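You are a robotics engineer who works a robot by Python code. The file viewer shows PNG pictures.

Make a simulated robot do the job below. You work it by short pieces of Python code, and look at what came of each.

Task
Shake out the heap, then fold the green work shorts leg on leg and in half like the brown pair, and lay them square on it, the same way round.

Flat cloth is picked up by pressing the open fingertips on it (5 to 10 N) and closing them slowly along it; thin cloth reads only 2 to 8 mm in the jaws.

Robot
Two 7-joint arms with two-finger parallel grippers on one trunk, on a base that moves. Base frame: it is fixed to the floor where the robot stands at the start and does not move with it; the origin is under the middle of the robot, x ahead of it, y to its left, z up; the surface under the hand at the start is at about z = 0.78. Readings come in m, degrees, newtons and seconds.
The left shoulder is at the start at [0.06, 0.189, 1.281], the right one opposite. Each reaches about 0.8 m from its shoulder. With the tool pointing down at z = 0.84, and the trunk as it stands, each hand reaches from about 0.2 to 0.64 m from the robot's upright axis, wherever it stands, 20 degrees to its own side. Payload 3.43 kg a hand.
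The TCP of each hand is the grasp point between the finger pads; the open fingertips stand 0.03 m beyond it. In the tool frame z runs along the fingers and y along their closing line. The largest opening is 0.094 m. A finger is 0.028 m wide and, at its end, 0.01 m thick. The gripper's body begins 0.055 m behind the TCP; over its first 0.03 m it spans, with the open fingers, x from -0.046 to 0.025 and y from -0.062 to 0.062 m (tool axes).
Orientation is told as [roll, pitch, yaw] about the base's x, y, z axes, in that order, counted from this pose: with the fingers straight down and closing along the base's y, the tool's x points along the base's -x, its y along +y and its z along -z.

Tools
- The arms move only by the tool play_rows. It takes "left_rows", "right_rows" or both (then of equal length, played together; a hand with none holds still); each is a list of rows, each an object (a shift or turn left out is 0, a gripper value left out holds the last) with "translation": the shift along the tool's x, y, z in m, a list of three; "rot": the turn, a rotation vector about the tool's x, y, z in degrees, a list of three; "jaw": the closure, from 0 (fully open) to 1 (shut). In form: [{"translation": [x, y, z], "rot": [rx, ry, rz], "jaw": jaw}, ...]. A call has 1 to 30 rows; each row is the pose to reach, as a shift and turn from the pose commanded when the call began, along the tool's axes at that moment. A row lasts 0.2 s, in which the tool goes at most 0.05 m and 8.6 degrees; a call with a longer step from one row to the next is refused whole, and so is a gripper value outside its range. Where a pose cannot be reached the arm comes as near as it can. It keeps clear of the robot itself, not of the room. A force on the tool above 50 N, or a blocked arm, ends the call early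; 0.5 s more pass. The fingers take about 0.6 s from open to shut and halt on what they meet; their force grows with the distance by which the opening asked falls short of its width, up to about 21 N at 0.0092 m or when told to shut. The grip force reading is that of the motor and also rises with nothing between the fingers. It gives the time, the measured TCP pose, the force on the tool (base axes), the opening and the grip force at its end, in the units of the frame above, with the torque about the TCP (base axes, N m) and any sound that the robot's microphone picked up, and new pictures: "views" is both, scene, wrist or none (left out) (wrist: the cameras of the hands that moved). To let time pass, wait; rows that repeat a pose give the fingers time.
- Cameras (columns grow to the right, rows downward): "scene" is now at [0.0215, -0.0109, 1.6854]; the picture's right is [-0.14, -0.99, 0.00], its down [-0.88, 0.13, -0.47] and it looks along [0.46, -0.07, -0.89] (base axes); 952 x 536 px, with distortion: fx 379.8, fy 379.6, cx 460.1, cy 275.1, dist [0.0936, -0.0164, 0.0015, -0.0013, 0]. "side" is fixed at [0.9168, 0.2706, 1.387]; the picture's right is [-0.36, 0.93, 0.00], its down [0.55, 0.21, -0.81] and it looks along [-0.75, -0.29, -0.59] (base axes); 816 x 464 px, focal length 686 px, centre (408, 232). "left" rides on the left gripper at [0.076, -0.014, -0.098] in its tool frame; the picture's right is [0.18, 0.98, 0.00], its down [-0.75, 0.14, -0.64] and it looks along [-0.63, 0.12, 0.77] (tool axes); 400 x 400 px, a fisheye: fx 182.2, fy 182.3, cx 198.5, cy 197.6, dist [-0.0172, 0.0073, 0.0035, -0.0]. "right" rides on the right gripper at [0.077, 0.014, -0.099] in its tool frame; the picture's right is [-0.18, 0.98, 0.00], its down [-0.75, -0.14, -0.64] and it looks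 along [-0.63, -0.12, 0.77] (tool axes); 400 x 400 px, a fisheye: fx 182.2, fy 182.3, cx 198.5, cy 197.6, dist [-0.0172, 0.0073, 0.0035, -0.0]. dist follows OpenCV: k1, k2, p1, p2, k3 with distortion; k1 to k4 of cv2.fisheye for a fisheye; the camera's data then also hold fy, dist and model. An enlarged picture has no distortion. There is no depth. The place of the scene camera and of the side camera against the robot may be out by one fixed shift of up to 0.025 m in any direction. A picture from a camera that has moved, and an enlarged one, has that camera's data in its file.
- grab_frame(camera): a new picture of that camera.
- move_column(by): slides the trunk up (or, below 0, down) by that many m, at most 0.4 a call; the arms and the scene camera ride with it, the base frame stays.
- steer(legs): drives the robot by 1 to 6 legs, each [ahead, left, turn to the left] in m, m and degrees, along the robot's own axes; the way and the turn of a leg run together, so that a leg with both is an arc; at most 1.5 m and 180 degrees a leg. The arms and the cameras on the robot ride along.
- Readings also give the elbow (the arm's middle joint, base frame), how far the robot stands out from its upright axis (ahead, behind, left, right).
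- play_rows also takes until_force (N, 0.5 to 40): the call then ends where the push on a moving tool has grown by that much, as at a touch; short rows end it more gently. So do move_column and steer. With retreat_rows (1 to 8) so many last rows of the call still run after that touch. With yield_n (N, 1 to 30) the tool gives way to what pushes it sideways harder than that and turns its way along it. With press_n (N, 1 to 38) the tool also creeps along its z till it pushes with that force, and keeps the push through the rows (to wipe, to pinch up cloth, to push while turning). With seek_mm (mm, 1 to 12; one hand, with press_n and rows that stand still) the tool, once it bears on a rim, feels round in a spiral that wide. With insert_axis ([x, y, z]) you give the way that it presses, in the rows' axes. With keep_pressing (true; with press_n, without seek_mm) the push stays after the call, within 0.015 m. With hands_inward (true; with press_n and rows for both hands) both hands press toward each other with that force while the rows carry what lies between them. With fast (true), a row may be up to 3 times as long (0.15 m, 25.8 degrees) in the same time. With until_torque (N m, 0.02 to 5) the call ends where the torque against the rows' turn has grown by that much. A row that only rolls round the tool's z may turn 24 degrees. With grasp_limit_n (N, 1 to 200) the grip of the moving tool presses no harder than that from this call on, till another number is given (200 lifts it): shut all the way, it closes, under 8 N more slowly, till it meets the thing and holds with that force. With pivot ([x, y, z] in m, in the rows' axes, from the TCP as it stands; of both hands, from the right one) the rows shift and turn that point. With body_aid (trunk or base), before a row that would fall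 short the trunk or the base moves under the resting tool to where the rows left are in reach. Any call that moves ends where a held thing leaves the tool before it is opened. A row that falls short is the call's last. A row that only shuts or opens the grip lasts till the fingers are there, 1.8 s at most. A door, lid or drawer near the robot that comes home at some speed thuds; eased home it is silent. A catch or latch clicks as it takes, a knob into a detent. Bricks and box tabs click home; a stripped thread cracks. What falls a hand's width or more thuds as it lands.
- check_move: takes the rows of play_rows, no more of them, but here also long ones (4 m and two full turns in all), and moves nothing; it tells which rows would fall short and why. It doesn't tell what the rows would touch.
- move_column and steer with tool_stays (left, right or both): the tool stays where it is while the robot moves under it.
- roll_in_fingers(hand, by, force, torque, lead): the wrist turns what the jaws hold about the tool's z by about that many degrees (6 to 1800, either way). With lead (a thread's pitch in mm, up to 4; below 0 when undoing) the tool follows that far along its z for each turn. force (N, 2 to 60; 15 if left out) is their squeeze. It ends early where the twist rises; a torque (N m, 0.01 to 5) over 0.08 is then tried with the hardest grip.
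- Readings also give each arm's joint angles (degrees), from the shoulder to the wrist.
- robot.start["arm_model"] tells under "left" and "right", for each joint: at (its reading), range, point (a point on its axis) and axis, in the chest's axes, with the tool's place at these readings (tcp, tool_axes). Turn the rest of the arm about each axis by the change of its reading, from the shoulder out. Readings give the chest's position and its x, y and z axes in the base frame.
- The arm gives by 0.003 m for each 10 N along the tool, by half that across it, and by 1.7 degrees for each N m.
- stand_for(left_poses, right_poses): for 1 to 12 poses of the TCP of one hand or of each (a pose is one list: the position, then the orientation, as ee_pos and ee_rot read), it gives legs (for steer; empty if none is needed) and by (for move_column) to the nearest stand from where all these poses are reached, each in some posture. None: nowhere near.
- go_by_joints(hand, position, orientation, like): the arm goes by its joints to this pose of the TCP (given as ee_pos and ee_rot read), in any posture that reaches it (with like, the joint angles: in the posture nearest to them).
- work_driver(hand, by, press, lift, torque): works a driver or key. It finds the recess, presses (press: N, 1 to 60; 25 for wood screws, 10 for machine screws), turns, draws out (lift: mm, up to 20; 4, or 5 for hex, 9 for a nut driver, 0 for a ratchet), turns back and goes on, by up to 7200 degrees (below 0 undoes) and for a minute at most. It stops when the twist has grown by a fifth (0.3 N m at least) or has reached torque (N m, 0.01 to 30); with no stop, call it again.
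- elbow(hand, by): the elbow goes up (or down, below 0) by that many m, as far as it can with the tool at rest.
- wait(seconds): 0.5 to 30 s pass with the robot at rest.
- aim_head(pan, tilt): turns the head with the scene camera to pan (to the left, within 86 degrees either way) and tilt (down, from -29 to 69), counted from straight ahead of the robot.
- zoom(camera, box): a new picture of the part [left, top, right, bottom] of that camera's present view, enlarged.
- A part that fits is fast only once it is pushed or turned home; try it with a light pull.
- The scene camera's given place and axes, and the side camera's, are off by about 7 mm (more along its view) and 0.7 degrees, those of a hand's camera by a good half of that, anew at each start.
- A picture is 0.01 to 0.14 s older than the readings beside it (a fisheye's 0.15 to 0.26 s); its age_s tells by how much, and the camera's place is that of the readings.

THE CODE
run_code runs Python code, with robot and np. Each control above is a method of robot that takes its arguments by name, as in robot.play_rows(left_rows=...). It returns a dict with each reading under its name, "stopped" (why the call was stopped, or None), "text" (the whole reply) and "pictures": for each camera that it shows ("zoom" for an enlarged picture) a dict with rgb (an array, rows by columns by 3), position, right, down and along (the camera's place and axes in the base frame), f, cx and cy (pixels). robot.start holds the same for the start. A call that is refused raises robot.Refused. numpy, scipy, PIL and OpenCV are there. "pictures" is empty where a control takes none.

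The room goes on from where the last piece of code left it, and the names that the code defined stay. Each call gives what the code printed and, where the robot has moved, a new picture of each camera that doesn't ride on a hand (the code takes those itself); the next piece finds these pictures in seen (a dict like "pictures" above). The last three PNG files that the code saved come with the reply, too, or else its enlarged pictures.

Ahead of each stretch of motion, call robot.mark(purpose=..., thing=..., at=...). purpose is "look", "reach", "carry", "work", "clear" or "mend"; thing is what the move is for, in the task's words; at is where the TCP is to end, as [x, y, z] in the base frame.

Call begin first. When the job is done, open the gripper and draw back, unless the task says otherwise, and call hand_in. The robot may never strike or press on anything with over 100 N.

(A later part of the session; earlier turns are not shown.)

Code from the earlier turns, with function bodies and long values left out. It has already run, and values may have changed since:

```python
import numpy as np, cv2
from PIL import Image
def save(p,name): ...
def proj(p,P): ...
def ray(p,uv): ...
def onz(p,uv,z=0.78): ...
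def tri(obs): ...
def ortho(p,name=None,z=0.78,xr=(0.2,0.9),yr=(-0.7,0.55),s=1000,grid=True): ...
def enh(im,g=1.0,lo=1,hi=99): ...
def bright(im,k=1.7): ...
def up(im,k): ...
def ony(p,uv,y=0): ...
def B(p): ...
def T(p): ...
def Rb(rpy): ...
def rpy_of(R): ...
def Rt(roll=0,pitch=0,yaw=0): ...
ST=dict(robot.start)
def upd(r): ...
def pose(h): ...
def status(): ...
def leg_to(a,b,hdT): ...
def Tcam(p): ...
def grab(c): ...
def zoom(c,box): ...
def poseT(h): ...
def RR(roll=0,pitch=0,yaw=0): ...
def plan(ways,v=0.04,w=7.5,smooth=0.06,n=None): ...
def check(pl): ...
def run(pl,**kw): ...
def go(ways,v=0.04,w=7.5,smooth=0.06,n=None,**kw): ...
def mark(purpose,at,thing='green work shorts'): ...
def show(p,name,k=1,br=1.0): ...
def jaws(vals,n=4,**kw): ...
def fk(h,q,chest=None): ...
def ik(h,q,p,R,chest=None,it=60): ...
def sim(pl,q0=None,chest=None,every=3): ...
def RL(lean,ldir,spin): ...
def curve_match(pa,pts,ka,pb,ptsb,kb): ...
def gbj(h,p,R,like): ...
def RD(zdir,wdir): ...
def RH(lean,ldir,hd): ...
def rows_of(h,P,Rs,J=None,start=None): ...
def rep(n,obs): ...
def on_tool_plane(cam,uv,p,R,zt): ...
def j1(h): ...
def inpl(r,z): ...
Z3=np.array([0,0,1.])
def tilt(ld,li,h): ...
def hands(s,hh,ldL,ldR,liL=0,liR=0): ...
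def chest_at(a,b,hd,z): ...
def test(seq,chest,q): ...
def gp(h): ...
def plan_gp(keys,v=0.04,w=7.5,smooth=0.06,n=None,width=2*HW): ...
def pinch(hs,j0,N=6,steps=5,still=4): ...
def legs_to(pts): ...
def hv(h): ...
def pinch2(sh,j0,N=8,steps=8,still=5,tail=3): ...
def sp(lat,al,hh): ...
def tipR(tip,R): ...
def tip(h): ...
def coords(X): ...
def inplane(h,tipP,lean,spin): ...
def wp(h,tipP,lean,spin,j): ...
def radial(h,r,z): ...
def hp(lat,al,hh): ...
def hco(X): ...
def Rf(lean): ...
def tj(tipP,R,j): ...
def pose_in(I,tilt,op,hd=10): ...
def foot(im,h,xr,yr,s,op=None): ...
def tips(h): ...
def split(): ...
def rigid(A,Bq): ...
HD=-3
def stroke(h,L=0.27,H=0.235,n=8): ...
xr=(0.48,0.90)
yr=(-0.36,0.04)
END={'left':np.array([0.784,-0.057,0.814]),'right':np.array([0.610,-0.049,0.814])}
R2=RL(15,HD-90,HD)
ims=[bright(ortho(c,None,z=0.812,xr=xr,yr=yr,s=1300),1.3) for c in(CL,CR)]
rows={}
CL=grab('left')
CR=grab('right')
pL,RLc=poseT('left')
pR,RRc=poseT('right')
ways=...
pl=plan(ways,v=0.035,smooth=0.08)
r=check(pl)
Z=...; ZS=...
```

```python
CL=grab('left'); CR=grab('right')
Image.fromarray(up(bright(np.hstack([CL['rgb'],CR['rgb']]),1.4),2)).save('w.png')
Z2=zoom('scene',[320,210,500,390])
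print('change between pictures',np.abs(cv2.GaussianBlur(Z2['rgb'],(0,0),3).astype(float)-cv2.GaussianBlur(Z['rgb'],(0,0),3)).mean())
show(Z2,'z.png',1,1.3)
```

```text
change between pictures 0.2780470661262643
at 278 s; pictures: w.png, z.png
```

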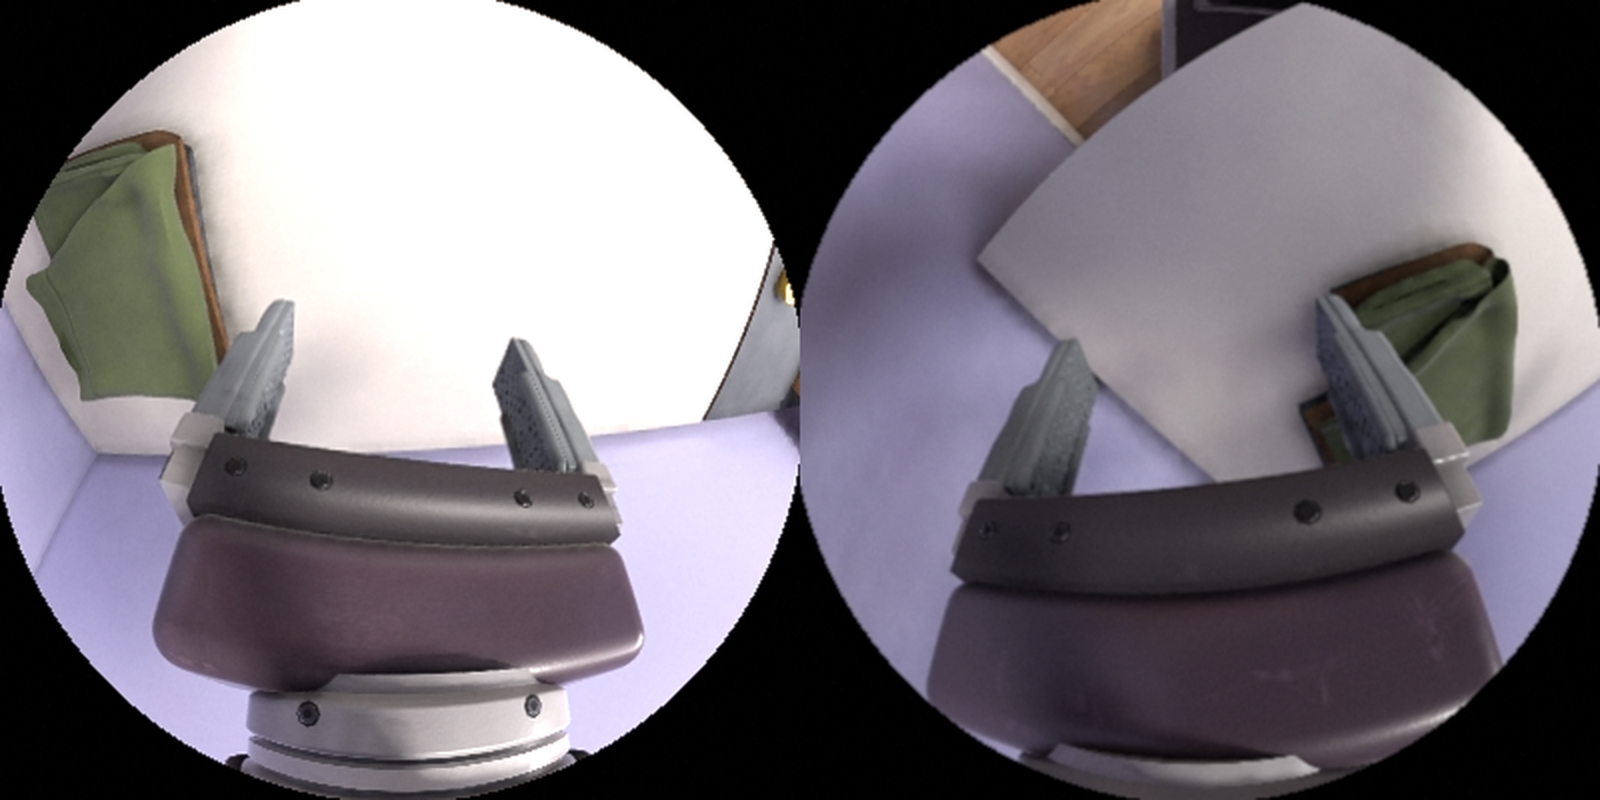

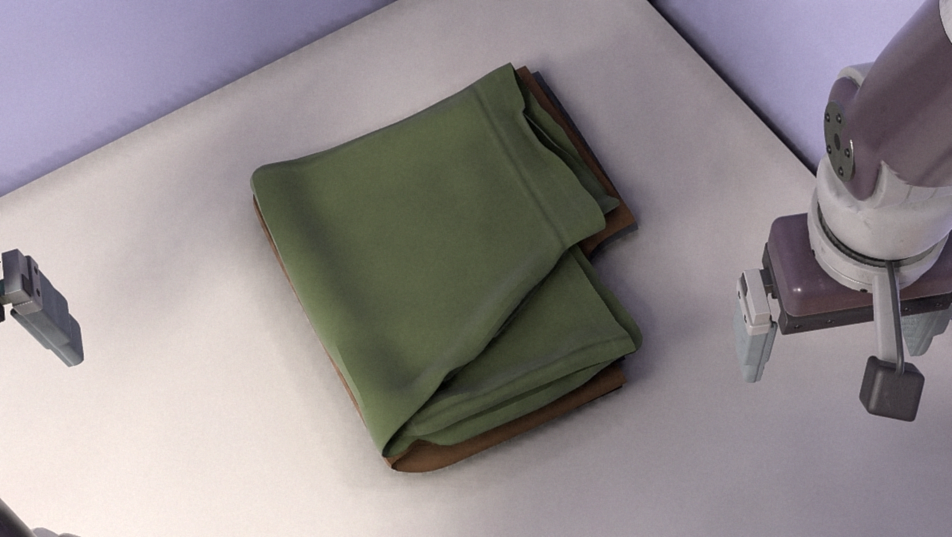

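Request:
hand_in()

```text
Handed in.
```

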